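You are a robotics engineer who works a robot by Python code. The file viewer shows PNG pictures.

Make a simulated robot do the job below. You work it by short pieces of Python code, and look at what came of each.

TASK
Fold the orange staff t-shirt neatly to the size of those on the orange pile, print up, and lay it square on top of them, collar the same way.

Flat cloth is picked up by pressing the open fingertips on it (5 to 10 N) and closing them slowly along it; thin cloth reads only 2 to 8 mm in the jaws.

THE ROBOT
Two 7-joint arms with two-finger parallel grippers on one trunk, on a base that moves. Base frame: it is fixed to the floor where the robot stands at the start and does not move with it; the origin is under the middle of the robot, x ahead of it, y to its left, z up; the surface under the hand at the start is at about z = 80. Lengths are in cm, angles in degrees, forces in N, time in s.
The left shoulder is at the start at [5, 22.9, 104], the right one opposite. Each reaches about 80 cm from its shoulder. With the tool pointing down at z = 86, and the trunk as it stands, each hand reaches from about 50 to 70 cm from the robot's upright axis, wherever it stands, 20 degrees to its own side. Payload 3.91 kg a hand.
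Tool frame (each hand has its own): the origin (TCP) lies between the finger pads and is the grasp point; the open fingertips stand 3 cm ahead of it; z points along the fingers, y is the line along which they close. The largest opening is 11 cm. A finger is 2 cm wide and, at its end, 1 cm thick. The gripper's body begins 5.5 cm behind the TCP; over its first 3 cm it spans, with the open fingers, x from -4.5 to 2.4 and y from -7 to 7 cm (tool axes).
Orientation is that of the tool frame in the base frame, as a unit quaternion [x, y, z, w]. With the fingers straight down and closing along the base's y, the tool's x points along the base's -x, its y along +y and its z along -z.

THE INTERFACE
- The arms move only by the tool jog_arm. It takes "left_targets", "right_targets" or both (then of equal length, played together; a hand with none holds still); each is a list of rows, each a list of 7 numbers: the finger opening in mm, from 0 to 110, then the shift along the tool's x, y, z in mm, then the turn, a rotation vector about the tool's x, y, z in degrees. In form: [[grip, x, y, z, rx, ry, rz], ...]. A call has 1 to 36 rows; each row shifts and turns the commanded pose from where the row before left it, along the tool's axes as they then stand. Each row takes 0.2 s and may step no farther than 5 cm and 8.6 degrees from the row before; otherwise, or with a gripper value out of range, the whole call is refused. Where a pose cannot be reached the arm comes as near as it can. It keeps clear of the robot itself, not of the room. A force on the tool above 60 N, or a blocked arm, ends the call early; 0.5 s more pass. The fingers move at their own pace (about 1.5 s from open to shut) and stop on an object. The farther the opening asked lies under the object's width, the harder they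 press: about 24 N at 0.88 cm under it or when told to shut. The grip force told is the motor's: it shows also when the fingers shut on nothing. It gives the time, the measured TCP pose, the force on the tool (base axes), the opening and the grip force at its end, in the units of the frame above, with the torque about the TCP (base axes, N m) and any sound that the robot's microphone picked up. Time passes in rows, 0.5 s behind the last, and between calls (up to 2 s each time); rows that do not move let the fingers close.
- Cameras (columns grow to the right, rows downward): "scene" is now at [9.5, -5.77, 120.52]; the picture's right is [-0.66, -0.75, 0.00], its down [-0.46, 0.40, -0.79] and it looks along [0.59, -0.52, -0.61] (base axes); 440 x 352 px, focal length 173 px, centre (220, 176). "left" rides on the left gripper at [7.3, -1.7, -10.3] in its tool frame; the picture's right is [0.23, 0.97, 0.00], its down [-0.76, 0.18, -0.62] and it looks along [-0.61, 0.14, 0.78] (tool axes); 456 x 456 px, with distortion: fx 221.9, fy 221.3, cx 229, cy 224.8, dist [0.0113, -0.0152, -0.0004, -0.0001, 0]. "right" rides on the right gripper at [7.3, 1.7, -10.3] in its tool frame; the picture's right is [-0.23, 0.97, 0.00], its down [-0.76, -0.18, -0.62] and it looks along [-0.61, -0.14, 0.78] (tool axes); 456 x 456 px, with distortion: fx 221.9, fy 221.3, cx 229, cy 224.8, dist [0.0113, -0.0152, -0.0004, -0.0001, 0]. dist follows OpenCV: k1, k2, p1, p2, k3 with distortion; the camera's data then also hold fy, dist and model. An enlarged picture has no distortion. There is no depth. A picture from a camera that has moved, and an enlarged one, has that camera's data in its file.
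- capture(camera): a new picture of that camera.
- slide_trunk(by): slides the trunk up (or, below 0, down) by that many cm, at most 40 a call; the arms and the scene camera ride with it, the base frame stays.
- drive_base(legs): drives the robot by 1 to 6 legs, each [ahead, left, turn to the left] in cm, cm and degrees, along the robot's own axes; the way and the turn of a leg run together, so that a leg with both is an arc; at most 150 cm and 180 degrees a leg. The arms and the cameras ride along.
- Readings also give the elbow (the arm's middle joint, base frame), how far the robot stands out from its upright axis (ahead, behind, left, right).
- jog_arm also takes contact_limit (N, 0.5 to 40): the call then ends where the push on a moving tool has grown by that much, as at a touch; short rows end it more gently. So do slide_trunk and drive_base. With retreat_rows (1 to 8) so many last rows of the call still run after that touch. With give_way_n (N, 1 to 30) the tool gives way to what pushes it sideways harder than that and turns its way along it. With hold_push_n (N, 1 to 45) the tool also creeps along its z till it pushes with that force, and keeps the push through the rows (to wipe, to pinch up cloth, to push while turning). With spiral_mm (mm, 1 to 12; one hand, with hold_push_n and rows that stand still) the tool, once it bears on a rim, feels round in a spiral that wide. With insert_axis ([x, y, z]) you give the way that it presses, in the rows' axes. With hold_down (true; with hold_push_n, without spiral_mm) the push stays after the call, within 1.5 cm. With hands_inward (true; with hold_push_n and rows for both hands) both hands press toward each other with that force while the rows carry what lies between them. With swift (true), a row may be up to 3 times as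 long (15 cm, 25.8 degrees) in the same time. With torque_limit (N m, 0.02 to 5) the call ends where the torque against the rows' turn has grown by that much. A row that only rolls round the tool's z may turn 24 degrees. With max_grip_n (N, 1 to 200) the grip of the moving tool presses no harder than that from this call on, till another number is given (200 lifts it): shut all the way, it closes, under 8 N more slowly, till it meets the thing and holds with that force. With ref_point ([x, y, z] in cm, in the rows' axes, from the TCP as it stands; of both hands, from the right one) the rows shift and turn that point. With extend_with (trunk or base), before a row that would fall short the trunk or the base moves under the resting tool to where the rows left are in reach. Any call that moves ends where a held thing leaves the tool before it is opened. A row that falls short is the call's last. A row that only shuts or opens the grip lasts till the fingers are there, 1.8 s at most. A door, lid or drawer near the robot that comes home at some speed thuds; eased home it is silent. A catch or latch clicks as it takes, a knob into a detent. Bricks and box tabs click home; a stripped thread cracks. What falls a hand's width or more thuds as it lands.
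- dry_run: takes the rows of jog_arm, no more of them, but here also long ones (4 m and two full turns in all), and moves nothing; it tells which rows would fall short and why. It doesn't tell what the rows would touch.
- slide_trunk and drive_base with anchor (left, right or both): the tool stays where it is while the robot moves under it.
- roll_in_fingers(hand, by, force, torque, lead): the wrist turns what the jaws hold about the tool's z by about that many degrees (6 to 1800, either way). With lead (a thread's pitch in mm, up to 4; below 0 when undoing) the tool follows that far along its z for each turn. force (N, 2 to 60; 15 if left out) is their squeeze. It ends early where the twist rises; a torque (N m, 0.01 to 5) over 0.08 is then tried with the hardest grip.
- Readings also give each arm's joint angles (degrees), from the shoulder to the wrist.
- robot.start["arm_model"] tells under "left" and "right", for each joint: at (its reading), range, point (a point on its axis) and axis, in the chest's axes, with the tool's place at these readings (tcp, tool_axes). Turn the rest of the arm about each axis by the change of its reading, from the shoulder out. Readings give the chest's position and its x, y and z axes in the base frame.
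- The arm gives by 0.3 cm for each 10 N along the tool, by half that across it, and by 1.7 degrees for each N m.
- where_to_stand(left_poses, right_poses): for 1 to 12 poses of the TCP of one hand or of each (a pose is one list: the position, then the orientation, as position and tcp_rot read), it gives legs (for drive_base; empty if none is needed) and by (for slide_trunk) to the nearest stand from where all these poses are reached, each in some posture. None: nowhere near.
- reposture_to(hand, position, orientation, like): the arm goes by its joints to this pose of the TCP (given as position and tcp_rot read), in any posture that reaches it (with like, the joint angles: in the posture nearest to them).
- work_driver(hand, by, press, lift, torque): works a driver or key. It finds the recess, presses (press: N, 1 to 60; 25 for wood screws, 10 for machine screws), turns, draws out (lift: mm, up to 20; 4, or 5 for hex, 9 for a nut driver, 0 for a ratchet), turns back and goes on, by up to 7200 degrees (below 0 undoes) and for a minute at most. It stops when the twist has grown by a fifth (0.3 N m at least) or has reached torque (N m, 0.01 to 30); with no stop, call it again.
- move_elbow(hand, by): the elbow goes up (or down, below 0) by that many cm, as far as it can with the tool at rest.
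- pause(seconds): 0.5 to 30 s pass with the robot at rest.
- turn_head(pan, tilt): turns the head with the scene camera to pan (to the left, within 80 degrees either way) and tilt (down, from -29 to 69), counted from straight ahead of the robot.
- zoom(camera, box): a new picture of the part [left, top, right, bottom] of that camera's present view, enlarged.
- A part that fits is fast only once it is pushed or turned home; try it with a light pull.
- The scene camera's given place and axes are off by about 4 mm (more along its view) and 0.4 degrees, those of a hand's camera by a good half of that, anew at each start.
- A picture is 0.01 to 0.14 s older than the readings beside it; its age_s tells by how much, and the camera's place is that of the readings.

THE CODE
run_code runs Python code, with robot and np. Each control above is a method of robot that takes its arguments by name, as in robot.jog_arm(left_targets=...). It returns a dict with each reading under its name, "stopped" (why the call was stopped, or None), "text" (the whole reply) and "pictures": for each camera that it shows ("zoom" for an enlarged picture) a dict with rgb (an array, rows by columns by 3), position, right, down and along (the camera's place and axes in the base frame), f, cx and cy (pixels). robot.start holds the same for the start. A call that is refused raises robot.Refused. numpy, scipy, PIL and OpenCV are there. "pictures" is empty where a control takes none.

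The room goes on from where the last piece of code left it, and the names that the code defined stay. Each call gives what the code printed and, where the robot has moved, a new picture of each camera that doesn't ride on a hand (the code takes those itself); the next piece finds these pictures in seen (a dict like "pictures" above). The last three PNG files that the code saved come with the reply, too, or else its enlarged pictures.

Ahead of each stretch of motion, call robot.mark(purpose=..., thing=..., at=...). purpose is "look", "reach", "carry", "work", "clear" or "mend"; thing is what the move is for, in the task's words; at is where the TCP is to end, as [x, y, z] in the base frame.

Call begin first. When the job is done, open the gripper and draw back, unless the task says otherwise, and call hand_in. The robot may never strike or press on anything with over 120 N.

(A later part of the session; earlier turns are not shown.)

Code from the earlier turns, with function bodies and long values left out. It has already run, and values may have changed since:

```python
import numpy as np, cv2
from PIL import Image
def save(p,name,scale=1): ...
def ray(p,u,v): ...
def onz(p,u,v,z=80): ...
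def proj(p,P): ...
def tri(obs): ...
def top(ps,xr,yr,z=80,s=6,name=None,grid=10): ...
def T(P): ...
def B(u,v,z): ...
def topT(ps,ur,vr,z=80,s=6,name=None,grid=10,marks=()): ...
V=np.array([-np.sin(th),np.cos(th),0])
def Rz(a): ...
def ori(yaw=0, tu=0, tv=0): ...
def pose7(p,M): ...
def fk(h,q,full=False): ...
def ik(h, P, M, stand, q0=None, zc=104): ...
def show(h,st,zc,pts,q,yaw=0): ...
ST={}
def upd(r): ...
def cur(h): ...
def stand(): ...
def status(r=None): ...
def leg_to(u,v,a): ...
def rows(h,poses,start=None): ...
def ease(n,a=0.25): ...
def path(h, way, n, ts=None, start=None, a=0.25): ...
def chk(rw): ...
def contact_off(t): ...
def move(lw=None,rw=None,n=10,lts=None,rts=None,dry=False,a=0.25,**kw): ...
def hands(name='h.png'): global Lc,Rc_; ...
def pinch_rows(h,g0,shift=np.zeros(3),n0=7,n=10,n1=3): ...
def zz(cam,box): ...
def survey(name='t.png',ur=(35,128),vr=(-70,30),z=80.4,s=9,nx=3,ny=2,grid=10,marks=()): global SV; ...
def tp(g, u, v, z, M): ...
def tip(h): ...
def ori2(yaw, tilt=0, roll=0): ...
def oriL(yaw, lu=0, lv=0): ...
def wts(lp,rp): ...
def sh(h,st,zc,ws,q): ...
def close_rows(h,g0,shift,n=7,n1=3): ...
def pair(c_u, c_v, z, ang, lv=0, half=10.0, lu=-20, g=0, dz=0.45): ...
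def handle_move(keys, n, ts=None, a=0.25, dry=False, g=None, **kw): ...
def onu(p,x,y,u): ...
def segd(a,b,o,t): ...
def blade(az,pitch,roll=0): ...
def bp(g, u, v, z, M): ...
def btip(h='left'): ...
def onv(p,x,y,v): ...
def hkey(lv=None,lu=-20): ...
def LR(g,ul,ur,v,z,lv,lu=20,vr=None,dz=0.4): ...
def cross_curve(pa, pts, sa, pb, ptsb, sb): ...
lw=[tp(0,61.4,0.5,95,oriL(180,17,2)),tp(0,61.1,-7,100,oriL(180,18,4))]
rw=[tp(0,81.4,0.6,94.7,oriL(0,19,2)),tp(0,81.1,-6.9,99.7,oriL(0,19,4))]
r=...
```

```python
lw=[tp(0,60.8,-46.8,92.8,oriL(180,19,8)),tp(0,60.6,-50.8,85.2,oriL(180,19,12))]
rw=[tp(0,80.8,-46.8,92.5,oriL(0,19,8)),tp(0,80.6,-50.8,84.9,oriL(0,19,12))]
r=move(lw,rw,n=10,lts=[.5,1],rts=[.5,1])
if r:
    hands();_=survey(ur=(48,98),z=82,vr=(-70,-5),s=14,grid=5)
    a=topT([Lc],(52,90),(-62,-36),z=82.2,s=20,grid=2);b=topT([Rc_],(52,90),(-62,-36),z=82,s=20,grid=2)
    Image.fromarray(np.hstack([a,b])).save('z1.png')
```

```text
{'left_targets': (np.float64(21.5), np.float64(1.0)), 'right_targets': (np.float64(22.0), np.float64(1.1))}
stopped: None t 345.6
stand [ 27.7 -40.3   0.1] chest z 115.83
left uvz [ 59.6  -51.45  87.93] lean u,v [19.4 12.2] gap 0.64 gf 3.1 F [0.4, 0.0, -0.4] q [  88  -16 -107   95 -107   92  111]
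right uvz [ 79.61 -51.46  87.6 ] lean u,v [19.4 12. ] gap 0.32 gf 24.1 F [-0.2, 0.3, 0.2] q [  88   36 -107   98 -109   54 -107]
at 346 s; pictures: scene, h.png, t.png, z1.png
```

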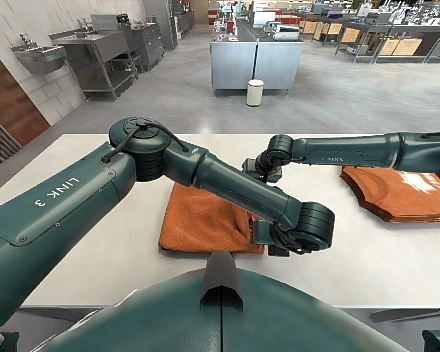

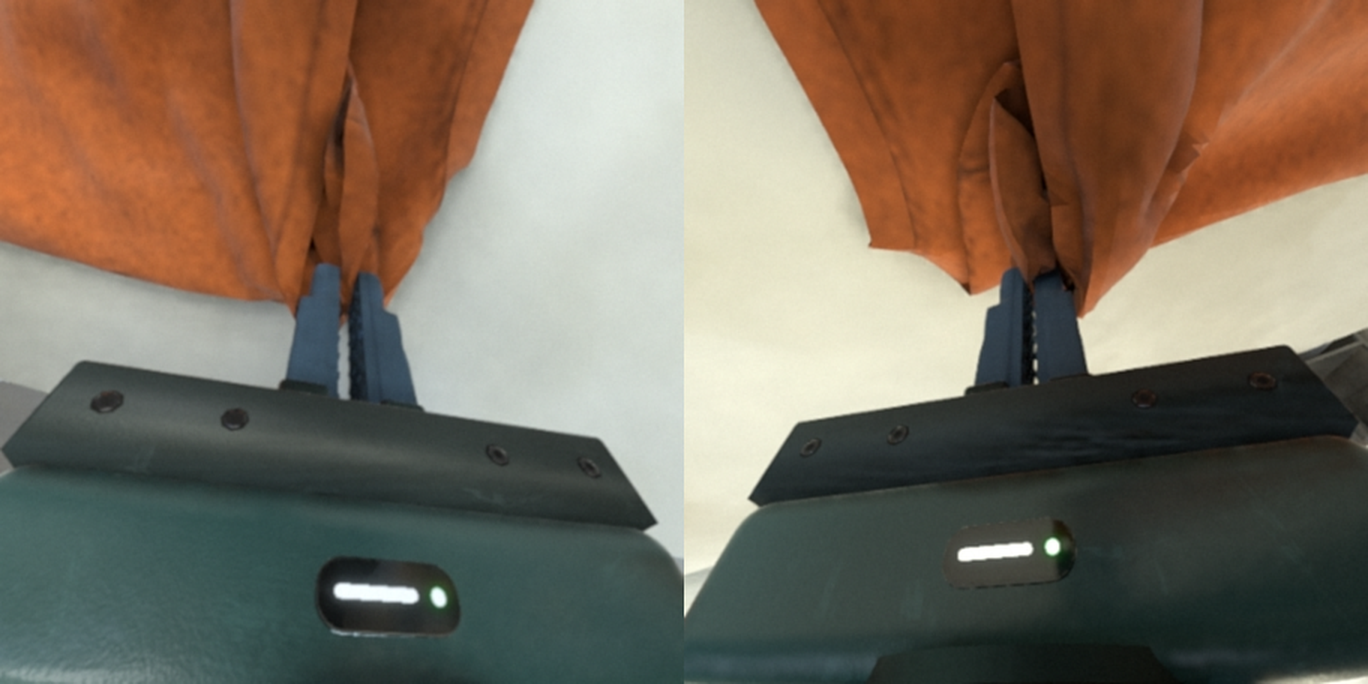

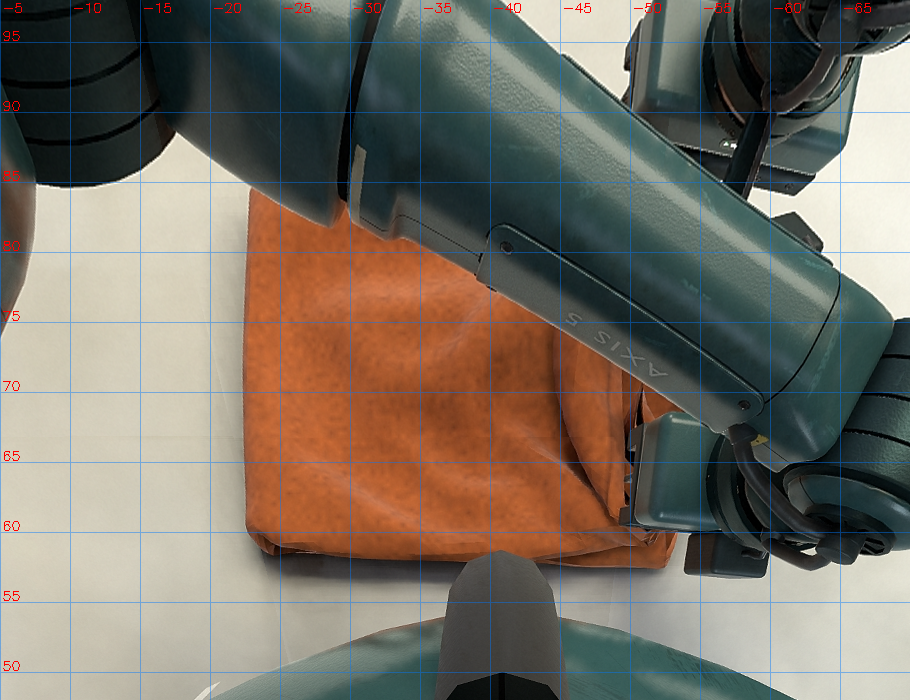

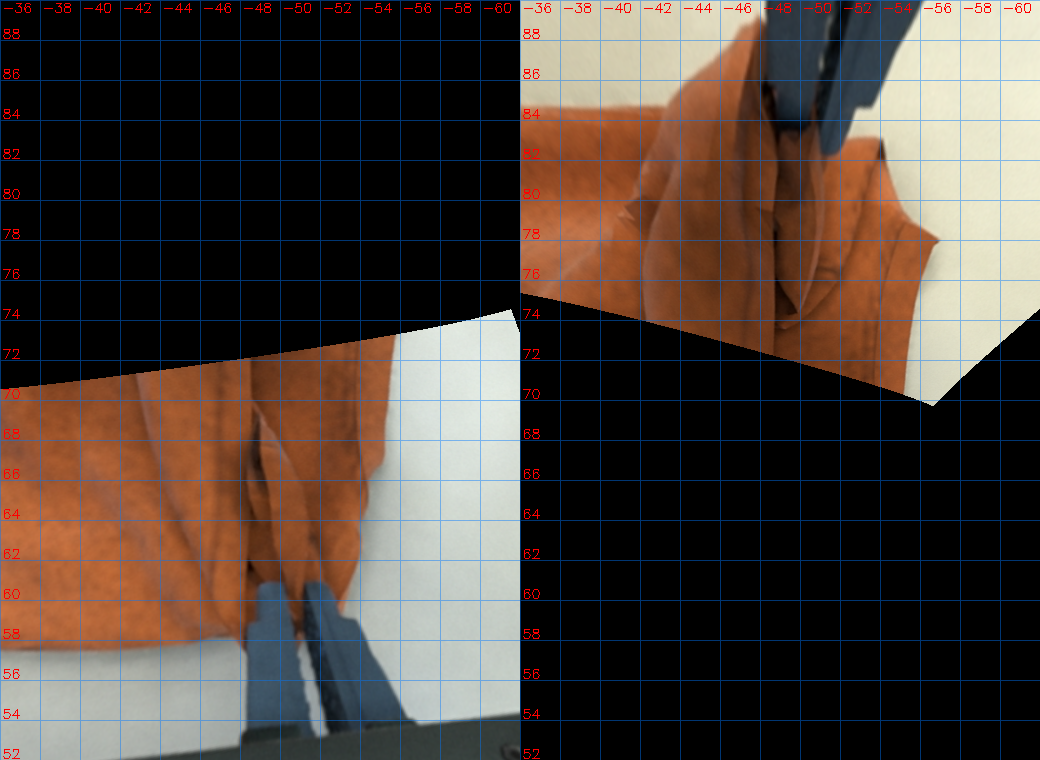

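```python
robot.mark(purpose='clear',thing='hem of the orange t-shirt',at=B(59.6,-54.5,92).tolist())
W=[LR(0,60.6,80.6,-51.4,84.2,11,19,dz=.3),LR(26,60.6,80.6,-53.3,84.2,4,19,dz=.3),LR(50,60.6,80.6,-56.3,84.4,-4,19,dz=.3),LR(52,60.6,80.6,-59.3,85,-10,19,dz=.3),LR(52,60.6,80.6,-56.5,89.5,-2,17,dz=.3),LR(52,60.6,80.6,-47.5,89,18,15,dz=.3)]
ts=[.07,.22,.4,.55,.72,1]
r=move([w[0] for w in W],[w[1] for w in W],n=23,lts=ts,rts=ts,a=0.1)
if r:
    hands();A1=zz('scene',[150,165,290,277]);save(A1,'z2.png',2.5)
    a=topT([Lc],(52,90),(-62,-36),z=82.2,s=20,grid=2);b=topT([Rc_],(52,90),(-62,-36),z=82,s=20,grid=2)
    Image.fromarray(np.hstack([a,b])).save('z1.png')
```

```text
{'left_targets': (np.float64(19.3), np.float64(3.4)), 'right_targets': (np.float64(19.3), np.float64(3.4))}
stopped: None t 350.8
stand [ 27.7 -40.3   0.1] chest z 115.93
left uvz [ 59.83 -48.39  91.78] lean u,v [15.6 18. ] gap 5.1 gf 0.2 F [0.3, -0.1, -0.3] q [  91  -12 -103   98  -99   99  107]
right uvz [ 79.83 -48.41  91.52] lean u,v [15.7 18.1] gap 5.08 gf 0.0 F [-0.1, 0.3, 0.6] q [  90   34 -103   96  -98   55 -112]
at 351 s; pictures: scene, h.png, z2.png, z1.png
```

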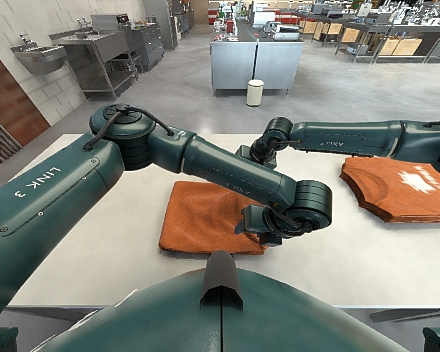

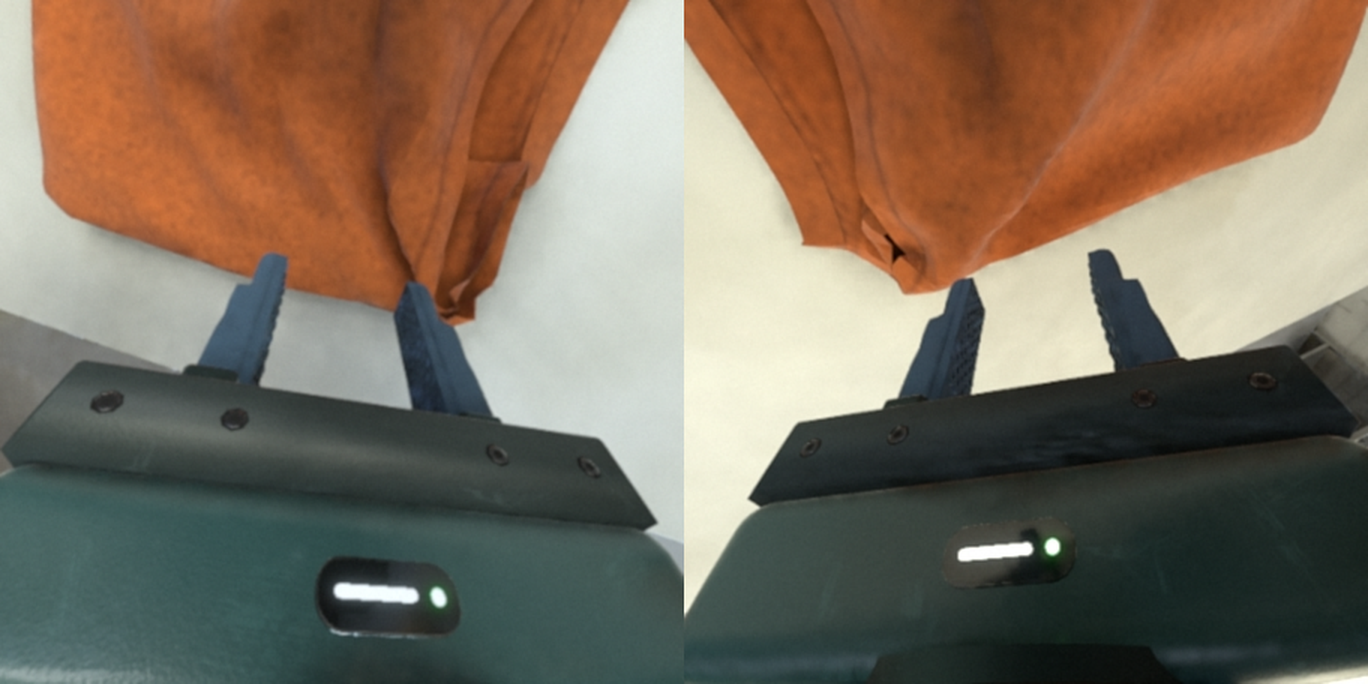

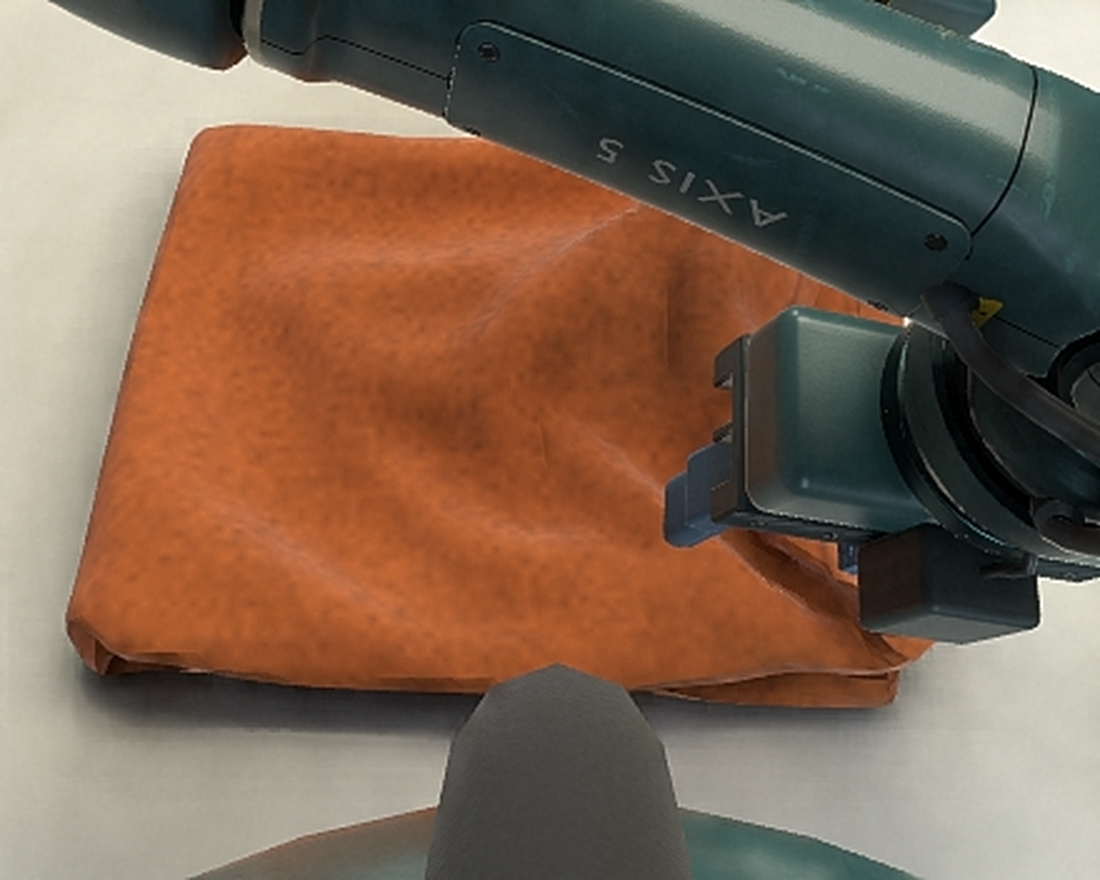

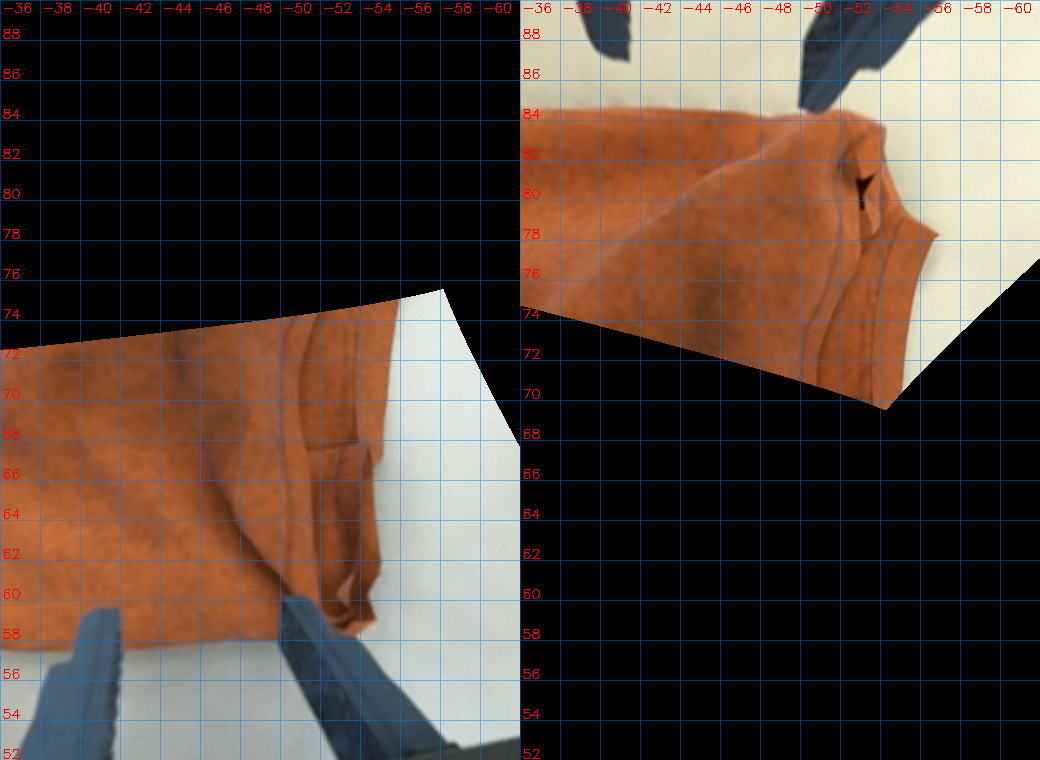

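```python
robot.mark(purpose='reach',thing='open end of the folded orange t-shirt (shoulders and hem together)',at=B(60,-53.5,84).tolist())
r=robot.drive_base(legs=[leg_to(27.6,-46.2,0.1)]);status(r);print(tip('left'),tip('right'))
hands()
a=topT([Lc,zz('left',[120,60,380,300])],(52,90),(-62,-36),z=81.8,s=20,grid=2);b=topT([Rc_,zz('right',[80,60,340,300])],(52,90),(-62,-36),z=81.4,s=20,grid=2)
Image.fromarray(np.hstack([a,b])).save('z1.png')
A1=zz('scene',[215,215,275,263]);save(A1,'z2.png',2.5)
```

```text
stopped: None t 352.2
stand [ 27.7 -46.9   0. ] chest z 115.95
left uvz [ 59.63 -54.28  91.8 ] lean u,v [15.7 18. ] gap 5.1 gf 0.0 F [0.5, -0.2, -0.1] q [  91  -12 -103   98  -99   99  107]
right uvz [ 79.63 -54.24  91.49] lean u,v [15.7 18.1] gap 5.08 gf 0.1 F [-0.2, 0.1, 0.3] q [  90   34 -103   96  -98   55 -112]
[ 60.40048539 -53.38868391  89.04328731] [ 80.40482447 -53.33955363  88.73487226]
at 352 s; pictures: scene, h.png, z1.png, z2.png
```

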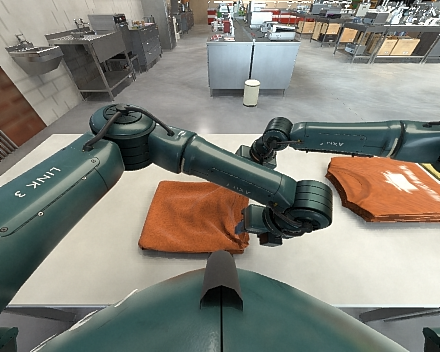

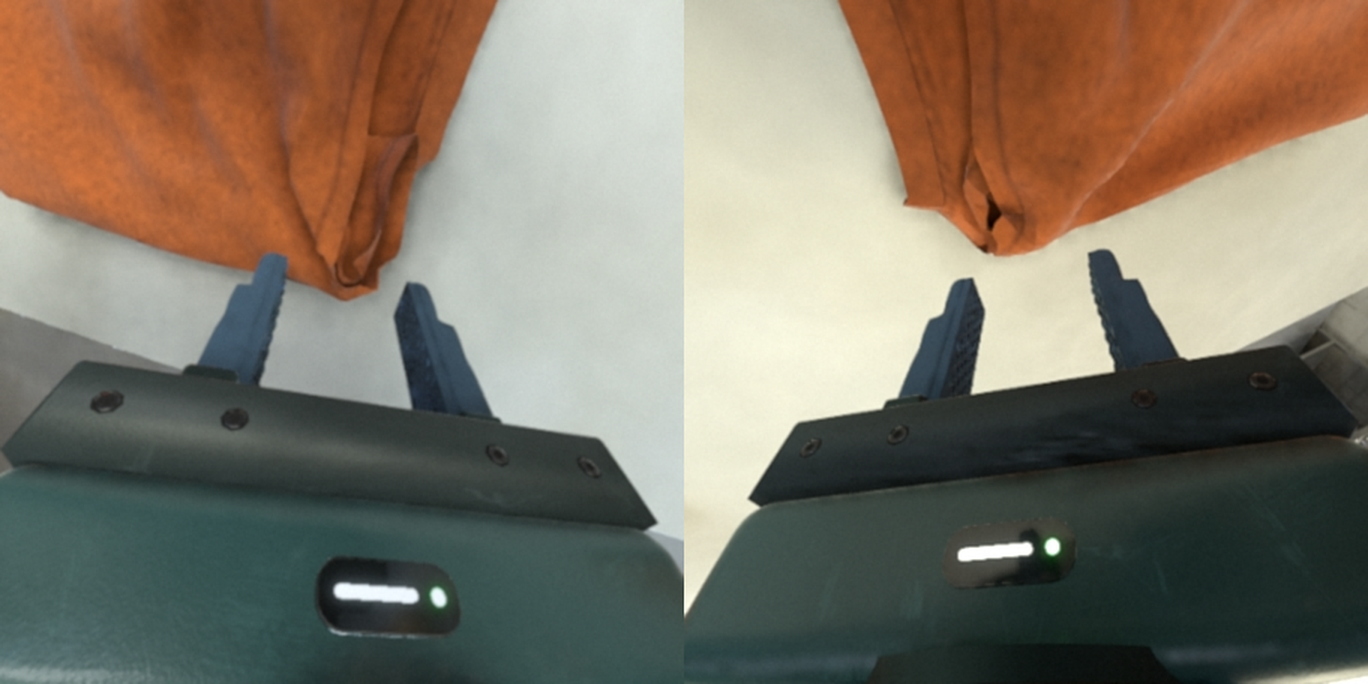

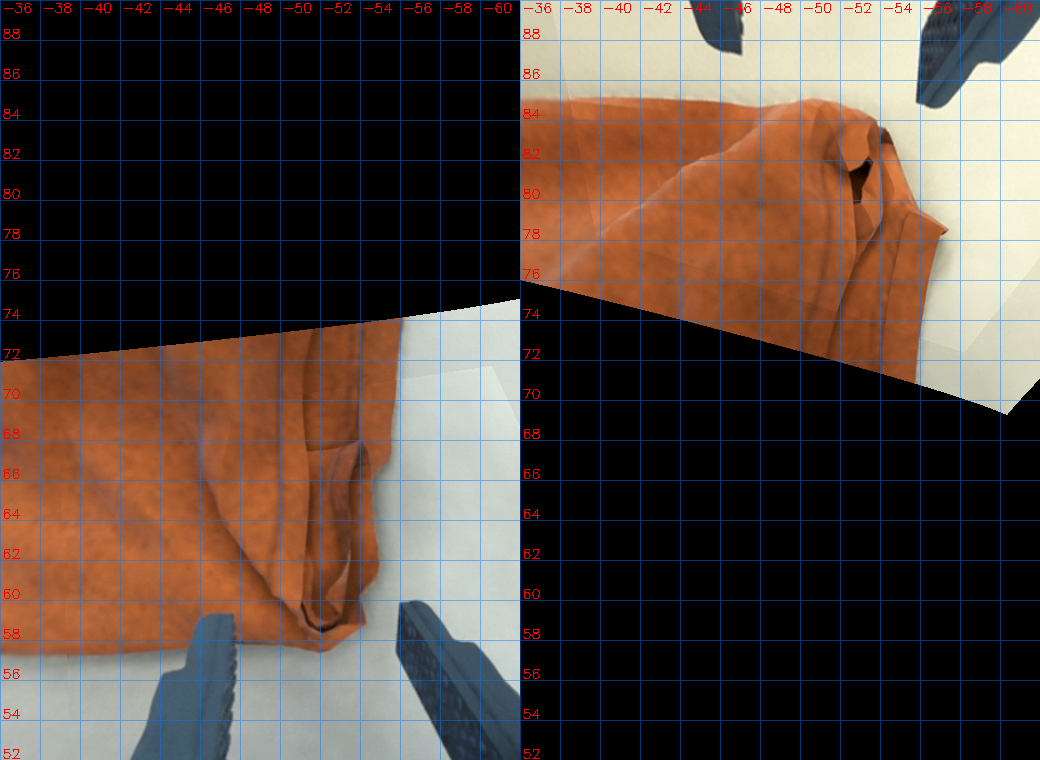

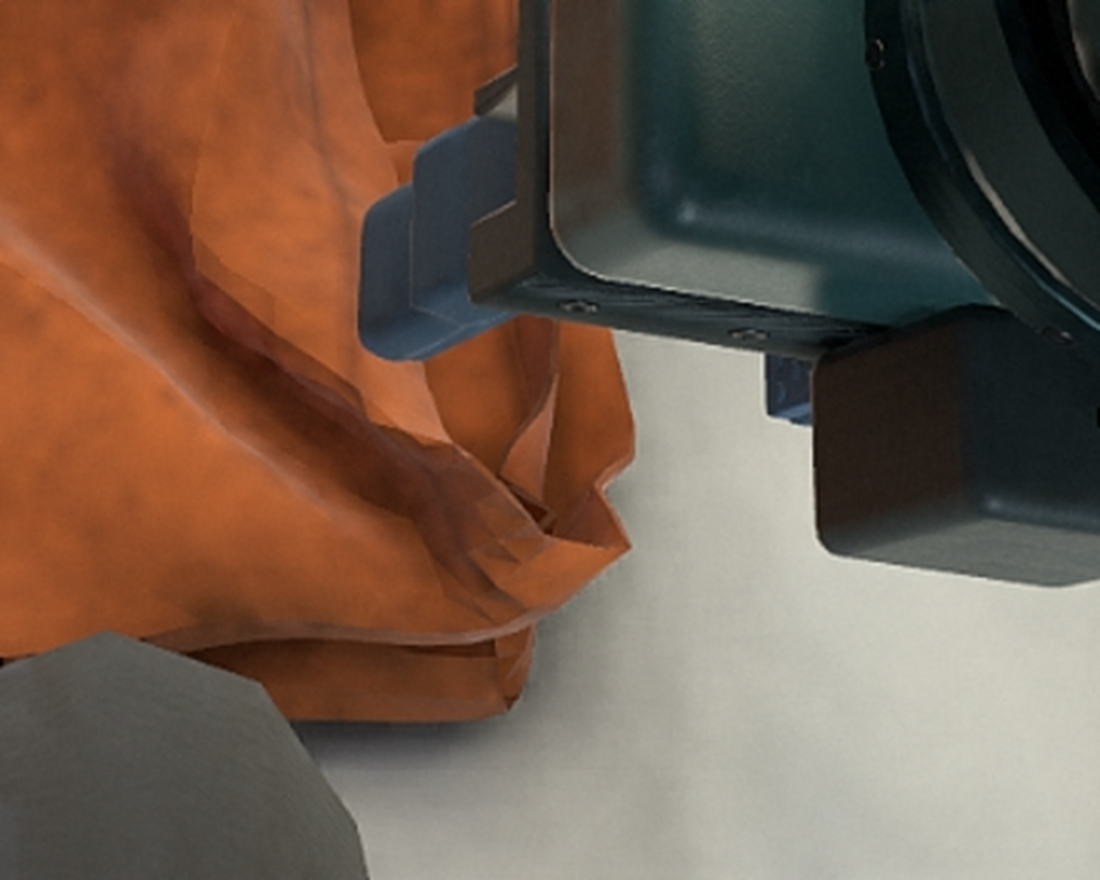

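```python
r=move([tp(66,60.6,-53.1,82.1,oriL(180,16,12))],[tp(60,80.6,-53.65,81.6,oriL(0,16,12))],n=8)
def scoop(h,yaw,g0,dv,n0=6,n=11,n1=3):
    t=tip(h);W=[]
    for i in range(1,n+1):
        W.append(tp(g0*(1-i/n),t[0],t[1]+dv*i/n,t[2]-0.1*min(1,i/6),oriL(yaw,16,12+10*min(1,i/6))))
    w0=tp(g0,t[0],t[1],t[2],oriL(yaw,16,12))
    return [[g0,0,0,0,0,0,0]]*n0+rows(h,W,start=(w0[1],w0[2]))+[[0,0,0,0,0,0,0]]*n1
if r and ST['left_contact_force'][2]<4 and ST['right_contact_force'][2]<4:
    a=dict(left_targets=scoop('left',180,66,2.5),right_targets=scoop('right',0,60,2.3));d=robot.dry_run(**a)['text'];print(d)
    if d.startswith('every'):
        r=robot.jog_arm(**a,hold_push_n=7);status(r)
        print(tip('left'),tip('right'))
        a=zz('left',[110,50,350,290]);b=zz('right',[110,50,350,290])
        Image.fromarray(np.hstack([a['rgb'],b['rgb']])).resize((1600,800),Image.LANCZOS).save('h.png')
        A1=zz('scene',[205,205,275,261]);save(A1,'z2.png',2.5)
```

```text
{'left_targets': (np.float64(10.5), np.float64(0.9)), 'right_targets': (np.float64(10.7), np.float64(0.9))}
stopped: None t 354.3
stand [ 27.7 -47.    0. ] chest z 115.95
left uvz [ 59.77 -53.69  84.94] lean u,v [16.4 12. ] gap 6.5 gf 0.1 F [0.6, 0.0, -0.3] q [  85   -9 -110   99 -110   89  111]
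right uvz [ 79.81 -54.23  84.43] lean u,v [16.4 12. ] gap 5.83 gf 0.0 F [-0.2, 0.2, 0.7] q [  85   29 -108   91 -107   53 -108]
every row is in reach
stopped: None t 358.5
stand [ 27.7 -47.    0. ] chest z 115.96
left uvz [ 60.   -51.61  84.05] lean u,v [17.3 21.9] gap 0.81 gf 20.5 F [0.2, -2.2, 7.5] q [  84  -12 -113   95 -106   94  108]
right uvz [ 80.09 -52.24  83.56] lean u,v [17.7 22.5] gap 0.75 gf 19.3 F [-1.3, -1.2, 6.2] q [  80   30 -104   90 -106   44 -111]
[ 60.83072927 -50.53234029  81.37567761] [ 80.94152442 -51.13995078  80.90171274]
at 359 s; pictures: scene, h.png, z2.png
```

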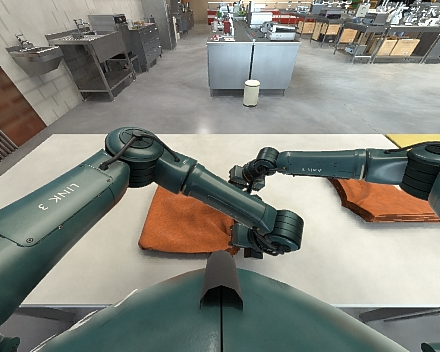

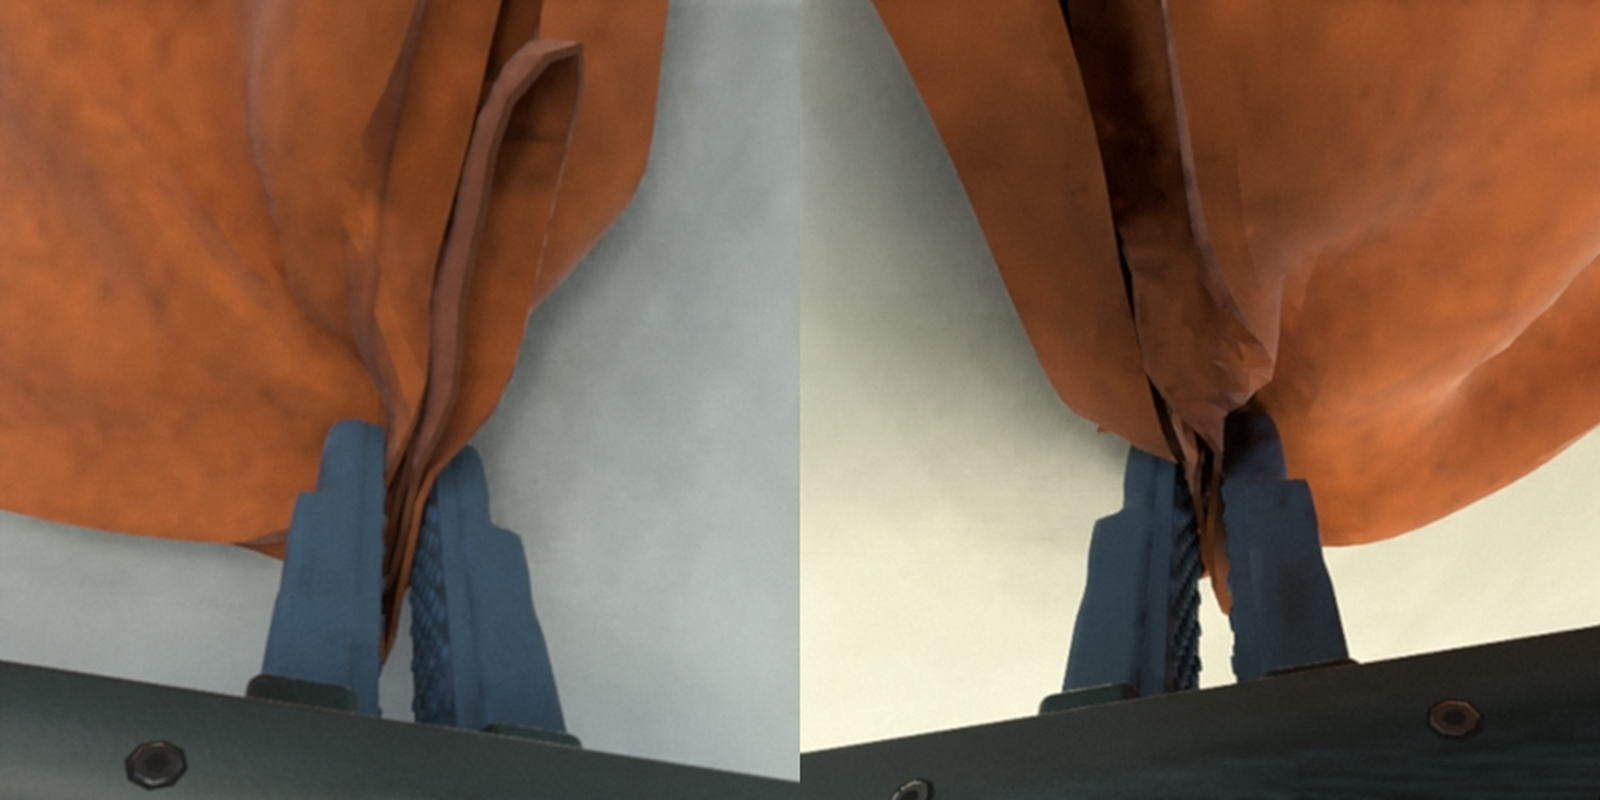

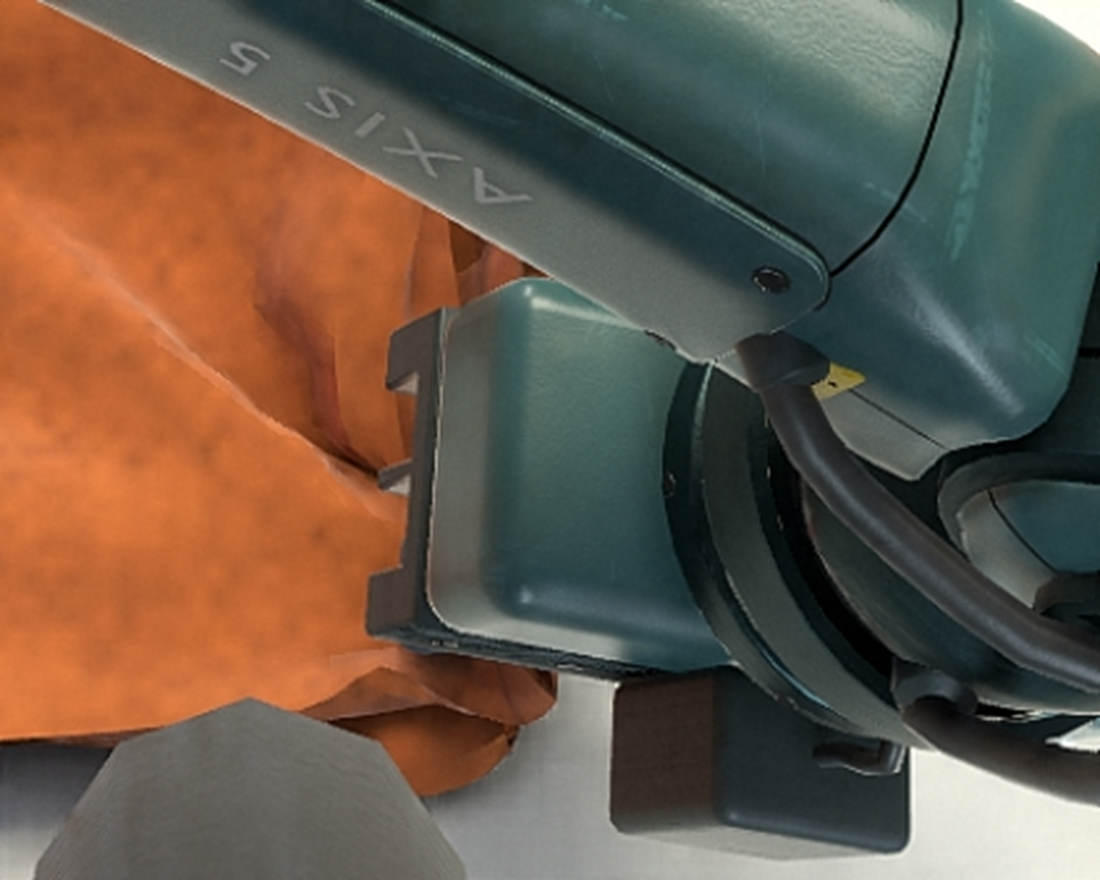

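```python
robot.mark(purpose='carry',thing='folded orange t-shirt',at=B(70.3,-94,91).tolist())
HALF=10.06
k0=hkey(lu=-16);print(np.round(k0,1))
r=handle_move([k0,(71,-50.2,86,178.5,-18,-17),(71.5,-50,95,179,-10,-18)],8,ts=[.4,1])
if r:
    hands();A1=zz('scene',[150,150,300,270]);save(A1,'z1.png',2.5)
```

```text
[ 70.9 -50.8  81.3 178.3 -21.9 -16. ]
{'left_targets': (np.float64(23.3), np.float64(2.1)), 'right_targets': (np.float64(23.3), np.float64(2.1))}
stopped: None t 360.6
stand [ 27.7 -47.    0. ] chest z 115.96
left uvz [ 60.51 -50.21  97.51] lean u,v [18.2 10.1] gap 0.67 gf 17.4 F [0.6, 0.1, -0.8] q [ 97   1 -96 113 -99  97 108]
right uvz [ 80.66 -50.55  97.07] lean u,v [18.   9.2] gap 0.61 gf 15.7 F [-0.3, 0.2, 0.0] q [  96   24 -100   92  -98   68 -107]
at 361 s; pictures: scene, h.png, z1.png
```

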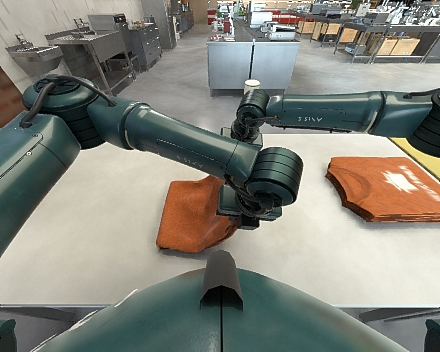

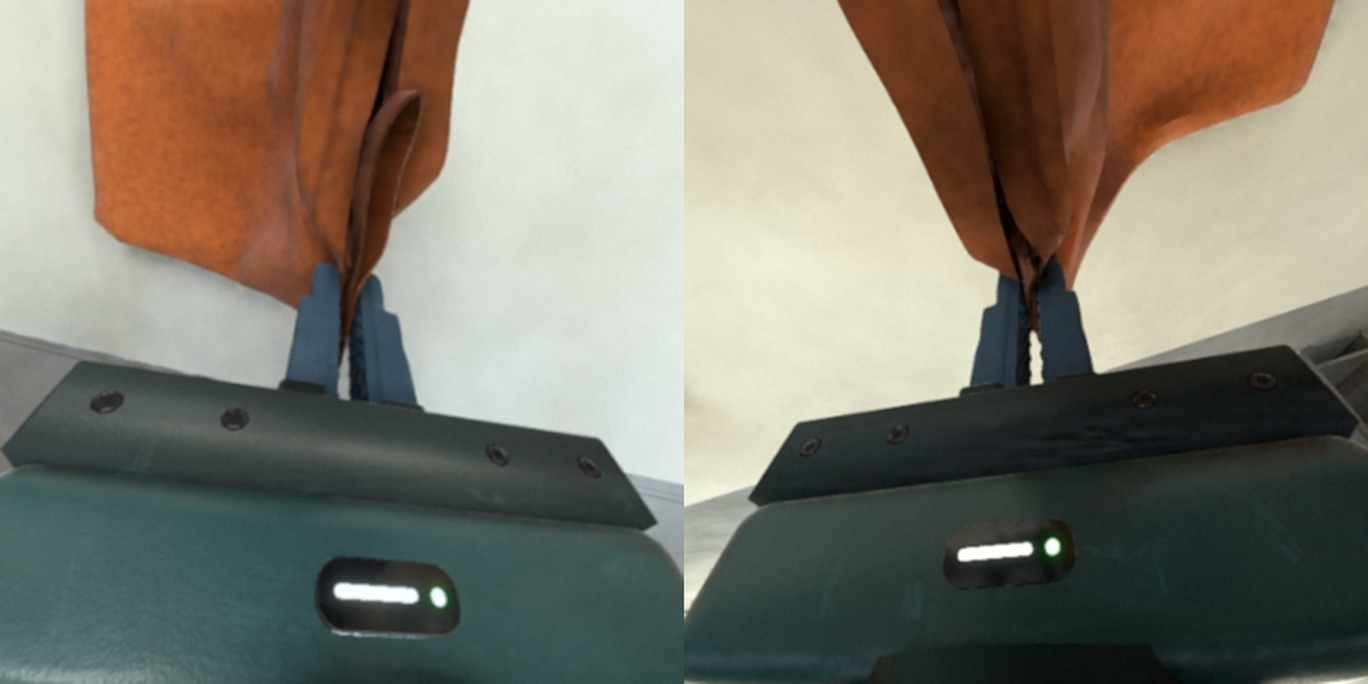

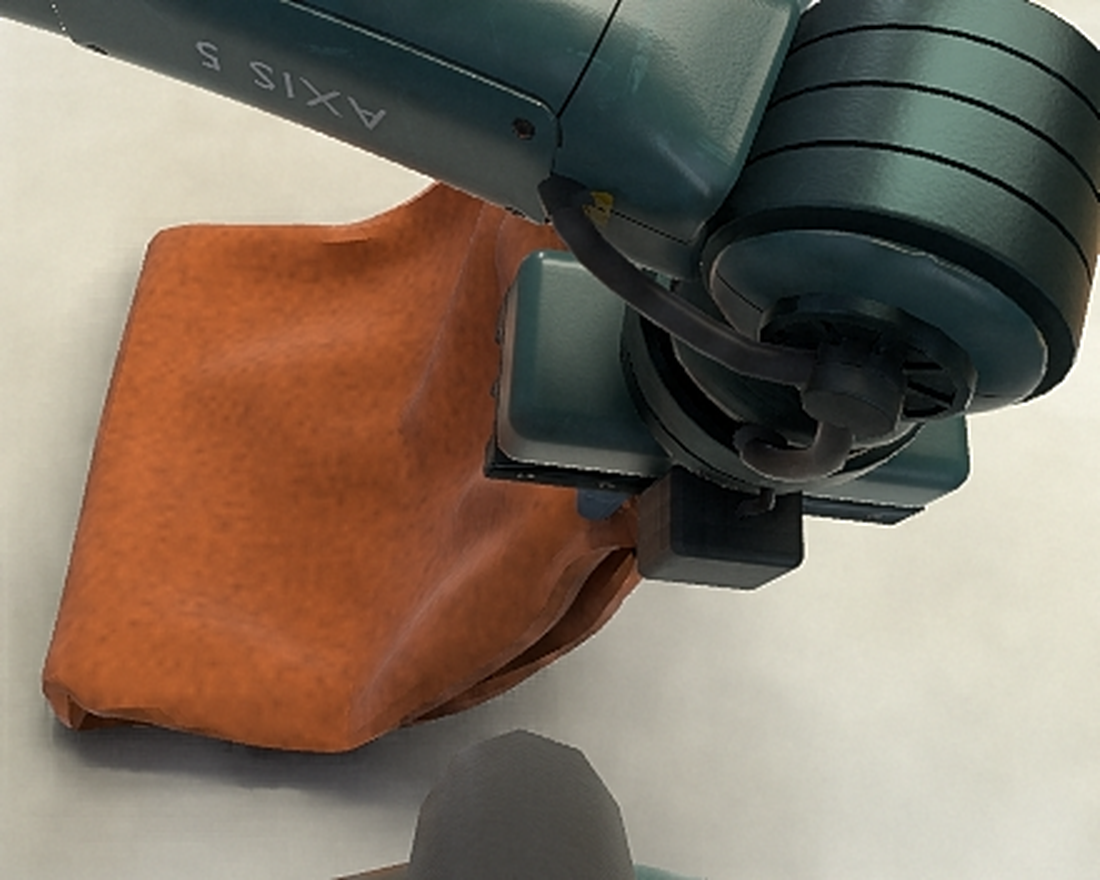

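```python
lay=[(81.5,-126.5,118,180,32,-20),(81.5,-121,113,180,30,-20),(81.5,-112,106.5,180,26,-20),(81.5,-103,98.5,180,22,-21),(81.5,-96.5,89.5,180,19,-22),(81.5,-90,89.5,180,0,-22)]
for st,zc in (((27.8,-96,0),120),((27.8,-96,0),116)):
    ql=ST['left_joint angles'];qr=ST['right_joint angles']
    W=[pair(k[0],k[1],k[2],k[3],k[4],half=HALF,lu=k[5],dz=.4) for k in lay]
    sh('left',st,zc,[w[0] for w in W],ql);sh('right',st,zc,[w[1] for w in W],qr)
```

```text
left (27.8, -96, 0) 120 [  70. -125.  120.] [116 -20 -90  62 -82  61  93] 0.4 0.5 elb [30. 10. 13.] wr [ 36. -19.  15.]
  left (27.8, -96, 0) 120 [  70. -120.  115.] [114 -11 -95  78 -87  57  99] 0.0 0.0 elb [33. 15. 12.] wr [ 36. -15.  11.]
  left (27.8, -96, 0) 120 [  70. -111.  109.] [ 112    3 -102   97  -94   54  105] 0.0 0.0 elb [34. 22. 11.] wr [36. -7.  5.]
  left (27.8, -96, 0) 120 [  70. -102.  101.] [ 107   14 -112  111 -108   50  110] 0.0 0.0 elb [34. 29.  8.] wr [36.  1. -2.]
  left (27.8, -96, 0) 120 [ 70. -96.  92.] [  98   21 -120  114 -126   48  114] 0.0 0.0 elb [34. 33.  3.] wr [ 35.   6. -11.]
  left (27.8, -96, 0) 120 [ 70. -90.  92.] [ 104   18 -125  115 -115   60  106] 0.0 0.0 elb [34. 31.  6.] wr [ 35.   6. -10.]
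  right (27.8, -96, 0) 120 [  91. -125.  120.] [ 117   27 -111   65 -102   93 -153] 0.0 0.0 elb [ 31. -35.  12.] wr [ 56. -20.  15.]
  right (27.8, -96, 0) 120 [  91. -120.  115.] [ 113   22 -110   68 -102   91 -144] 0.0 0.0 elb [ 32. -33.  11.] wr [ 56. -15.  11.]
  right (27.8, -96, 0) 120 [  91. -111.  109.] [ 105   13 -109   64 -102   89 -135] 0.0 0.0 elb [ 35. -28.   8.] wr [56. -7.  5.]
  right (27.8, -96, 0) 120 [  90. -102.  101.] [  96    0 -109   54 -104   83 -128] 0.0 0.0 elb [ 36. -21.   3.] wr [56.  1. -3.]
  right (27.8, -96, 0) 120 [ 90. -96.  92.] [  84  -13 -112   35 -106   74 -128] 0.0 0.0 elb [ 34. -14.  -4.] wr [ 56.   6. -12.]
  right (27.8, -96, 0) 120 [ 90. -90.  92.] [  83  -12 -104   37 -102   63 -125] 0.0 0.0 elb [ 35. -15.  -4.] wr [ 56.   6. -11.]
  left (27.8, -96, 0) 116 [  70. -125.  120.] [122 -20 -90  58 -75  62  89] 0.8 0.8 elb [29. 10. 15.] wr [ 36. -19.  19.]
  left (27.8, -96, 0) 116 [  70. -120.  115.] [120 -11 -95  74 -79  58  95] 0.0 0.0 elb [31. 15. 15.] wr [ 36. -15.  15.]
  left (27.8, -96, 0) 116 [  70. -111.  109.] [ 118    3 -102   95  -86   54  101] 0.0 0.0 elb [33. 22. 14.] wr [36. -7.  9.]
  left (27.8, -96, 0) 116 [  70. -102.  101.] [ 115   14 -112  111  -99   49  107] 0.0 0.0 elb [33. 29. 12.] wr [36.  1.  2.]
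  left (27.8, -96, 0) 116 [ 70. -96.  92.] [ 106   21 -121  117 -118   47  113] 0.0 0.0 elb [34. 33.  7.] wr [35.  6. -7.]
  left (27.8, -96, 0) 116 [ 70. -90.  92.] [ 112   19 -125  117 -108   59  103] 0.0 0.0 elb [33. 31. 10.] wr [35.  6. -6.]
  right (27.8, -96, 0) 116 [  91. -125.  120.] [ 120   25 -109   60 -101   96 -158] 0.0 0.0 elb [ 30. -34.  14.] wr [ 56. -20.  19.]
  right (27.8, -96, 0) 116 [  91. -120.  115.] [ 115   21 -109   64 -101   94 -148] 0.0 0.0 elb [ 32. -32.  12.] wr [ 56. -15.  15.]
  right (27.8, -96, 0) 116 [  91. -111.  109.] [ 109   12 -107   62 -100   91 -138] 0.0 0.0 elb [ 34. -27.   9.] wr [56. -7.  9.]
  right (27.8, -96, 0) 116 [  90. -102.  101.] [ 100    0 -108   54 -101   86 -130] 0.0 0.0 elb [ 36. -21.   5.] wr [56.  1.  1.]
  right (27.8, -96, 0) 116 [ 90. -96.  92.] [  89  -12 -110   40 -105   78 -128] 0.0 0.0 elb [ 35. -15.  -1.] wr [56.  6. -8.]
  right (27.8, -96, 0) 116 [ 90. -90.  92.] [  88  -10 -102   41 -101   67 -124] 0.0 0.0 elb [ 35. -16.  -2.] wr [56.  6. -7.]
at 361 s; pictures: none, as the robot has not moved
```

```python
k0=hkey(lu=-18)
r=handle_move([k0,(75,-57,106,179.5,6,-19),(79,-67,114.5,180,22,-20),(81.5,-74.3,119,180,31,-20)],17,ts=[.36,.72,1],a=0.2)
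if r:
    hands();A1=zz('scene',[240,90,440,250]);save(A1,'z1.png',2.5);A1h=A1
```

```text
{'left_targets': (np.float64(26.0), np.float64(3.2)), 'right_targets': (np.float64(25.9), np.float64(3.2))}
DRY: left hand would fall short: row 14, 15, 16 (row 14: the arm would meet the other arm; short by 1.2 cm and 1.0 degrees; the last pose is in reach with the trunk moved by -5.0 cm; with extend_with the robot looks for a place from which the rows are in reach)
at 361 s; pictures: scene
```

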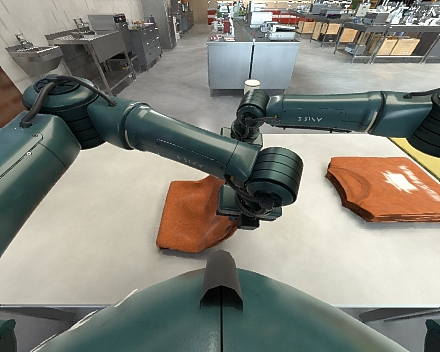

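```python
sv=stand()[1]
for z,vr,lv in ((119,-24,22),(119,-24,28),(119,-22,20),(113,-27,31),(113,-25,24),(113,-24,22)):
    print(z,vr,lv,end=' ')
    handle_move([k0,(75,-55,95+(z-95)*.46,179.5,4,-19),(79,sv+vr*.72,95+(z-95)*.82,180,lv*.7,-20),(81.5,sv+vr,z,180,lv,-20)],17,ts=[.36,.72,1],a=0.2,dry=True)
```

```text
119 -24 22 {'left_targets': (np.float64(25.8), np.float64(2.7)), 'right_targets': (np.float64(25.5), np.float64(2.7))}
DRY: left hand would fall short: row 15, 16, 17 (row 15: the arm would meet the other arm; short by 1.4 cm and 1.0 degrees; the last pose is in reach with the trunk moved by -5.0 cm; with extend_with the robot looks for a place from which the rows are in reach)
119 -24 28 {'left_targets': (np.float64(25.4), np.float64(3.2)), 'right_targets': (np.float64(25.1), np.float64(3.2))}
DRY: left hand would fall short: row 15, 16, 17 (row 15: the arm would meet the other arm; short by 1.4 cm and 1.0 degrees; the last pose is in reach with the trunk moved by -5.0 cm; with extend_with the robot looks for a place from which the rows are in reach)
119 -22 20 {'left_targets': (np.float64(24.6), np.float64(2.8)), 'right_targets': (np.float64(24.5), np.float64(2.8))}
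DRY: left hand would fall short: row 15, 16, 17 (row 15: the arm would meet the other arm; short by 0.9 cm and 1.0 degrees; the last pose is in reach with the trunk moved by -5.0 cm; with extend_with the robot looks for a place from which the rows are in reach)
113 -27 31 {'left_targets': (np.float64(27.0), np.float64(3.6)), 'right_targets': (np.float64(26.7), np.float64(3.6))}
DRY: every row is in reach
113 -25 24 {'left_targets': (np.float64(24.6), np.float64(2.7)), 'right_targets': (np.float64(24.3), np.float64(2.7))}
DRY: every row is in reach
113 -24 22 {'left_targets': (np.float64(23.4), np.float64(2.7)), 'right_targets': (np.float64(23.1), np.float64(2.7))}
DRY: every row is in reach
at 361 s; pictures: scene
```

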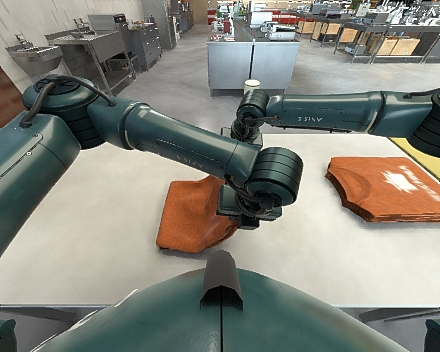

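```python
r=handle_move([k0,(75,-55,103.5,179.5,4,-19),(79,sv-19.5,110,180,21,-20),(81.5,sv-27,113,180,31,-20)],17,ts=[.36,.72,1],a=0.2)
if r:
    r=robot.slide_trunk(by=6);status(r);print(tip('left'),tip('right'))
    hands();A1=zz('scene',[240,90,440,250]);save(A1,'z1.png',2.5);A1h=A1
    k0=hkey();print(np.round(k0,1));dv=-126-k0[1]
    for lu,lv in ((-22,18),(-26,18),(-26,12)):
        lay=[k0,(81.5,-120.5-dv,113,180,29,-20),(81.5,-112-dv,106.5,180,26,-21),(81.5,-103-dv,98.5,180,22,-23),(81.5,-96.3-dv,89.3,180,lv,lu)]
        handle_move(lay,24,dry=True)
```

```text
{'left_targets': (np.float64(27.3), np.float64(3.4)), 'right_targets': (np.float64(27.0), np.float64(3.4))}
DRY: left hand would fall short: row 17 (row 17: the arm would meet the other arm; short by 0.3 cm and 0.0 degrees; the last pose is in reach with the trunk moved by -10.0 cm; with extend_with the robot looks for a place from which the rows are in reach)
at 361 s; pictures: scene
```

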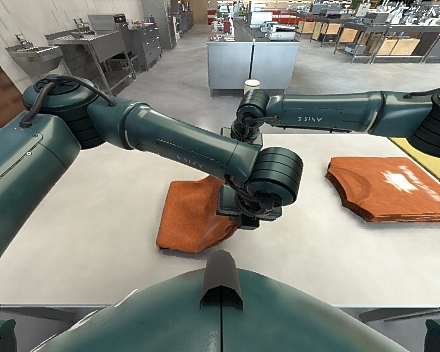

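```python
r=handle_move([k0,(75,-55,103,179.5,4,-19),(79,sv-18.5,109.3,180,19,-20),(81.5,sv-25.5,112.3,180,28,-20)],17,ts=[.36,.72,1],a=0.2)
if r:
    r=robot.slide_trunk(by=6.5);status(r);print(tip('left'),tip('right'))
    hands();A1=zz('scene',[240,90,440,250]);save(A1,'z1.png',2.5);A1h=A1
    k0=hkey();print(np.round(k0,1));dv=-125.5-k0[1]
    for lu,lv in ((-22,18),(-26,18),(-26,12)):
        lay=[k0,(81.5,-120.5-dv,113,180,27,-20),(81.5,-112-dv,106.5,180,25,-21),(81.5,-103-dv,98.5,180,21,-23),(81.5,-96.3-dv,89.3,180,lv,lu)]
        handle_move(lay,24,dry=True)
```

```text
{'left_targets': (np.float64(25.3), np.float64(3.0)), 'right_targets': (np.float64(25.0), np.float64(3.0))}
stopped: None t 364.6
stand [ 27.7 -47.    0. ] chest z 115.98
left uvz [ 70.41 -71.08 114.89] lean u,v [ 23.  -28.5] gap 0.64 gf 16.7 F [0.7, -0.1, -1.1] q [ 103  -16  -76   71 -102   76   94]
right uvz [ 90.5  -71.21 114.35] lean u,v [ 22.1 -28.1] gap 0.61 gf 16.0 F [0.0, 0.4, -0.7] q [ 115   23 -108   64 -100   93 -149]
stopped: None t 366.0
stand [ 27.7 -47.    0. ] chest z 122.43
left uvz [ 70.49 -71.09 121.27] lean u,v [ 22.9 -28.4] gap 0.64 gf 17.2 F [0.7, -0.4, -1.2] q [ 103  -15  -76   70 -102   76   94]
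right uvz [ 90.48 -71.27 120.76] lean u,v [ 22.  -28.1] gap 0.61 gf 15.4 F [-0.1, 0.5, -0.7] q [ 115   23 -109   64  -99   92 -148]
[ 71.53546985 -72.42469775 118.79484396] [ 91.49125188 -72.59850855 118.26800352]
[ 81.5 -72.5 118.7 179.5  28.4 -20. ]
{'left_targets': (np.float64(24.8), np.float64(1.1)), 'right_targets': (np.float64(24.8), np.float64(1.1))}
DRY: right hand would fall short: row 23 (row 23: joint 2 at its end (1 is at the shoulder); short by 0.9 cm and 0.0 degrees; the last pose is in reach with the trunk moved by -5.0 cm; with extend_with the robot looks for a place from which the rows are in reach)
{'left_targets': (np.float64(24.8), np.float64(1.0)), 'right_targets': (np.float64(24.8), np.float64(1.0))}
DRY: every row is in reach
{'left_targets': (np.float64(24.8), np.float64(1.8)), 'right_targets': (np.float64(24.8), np.float64(1.8))}
DRY: every row is in reach
at 367 s; pictures: scene, h.png, z1.png
```

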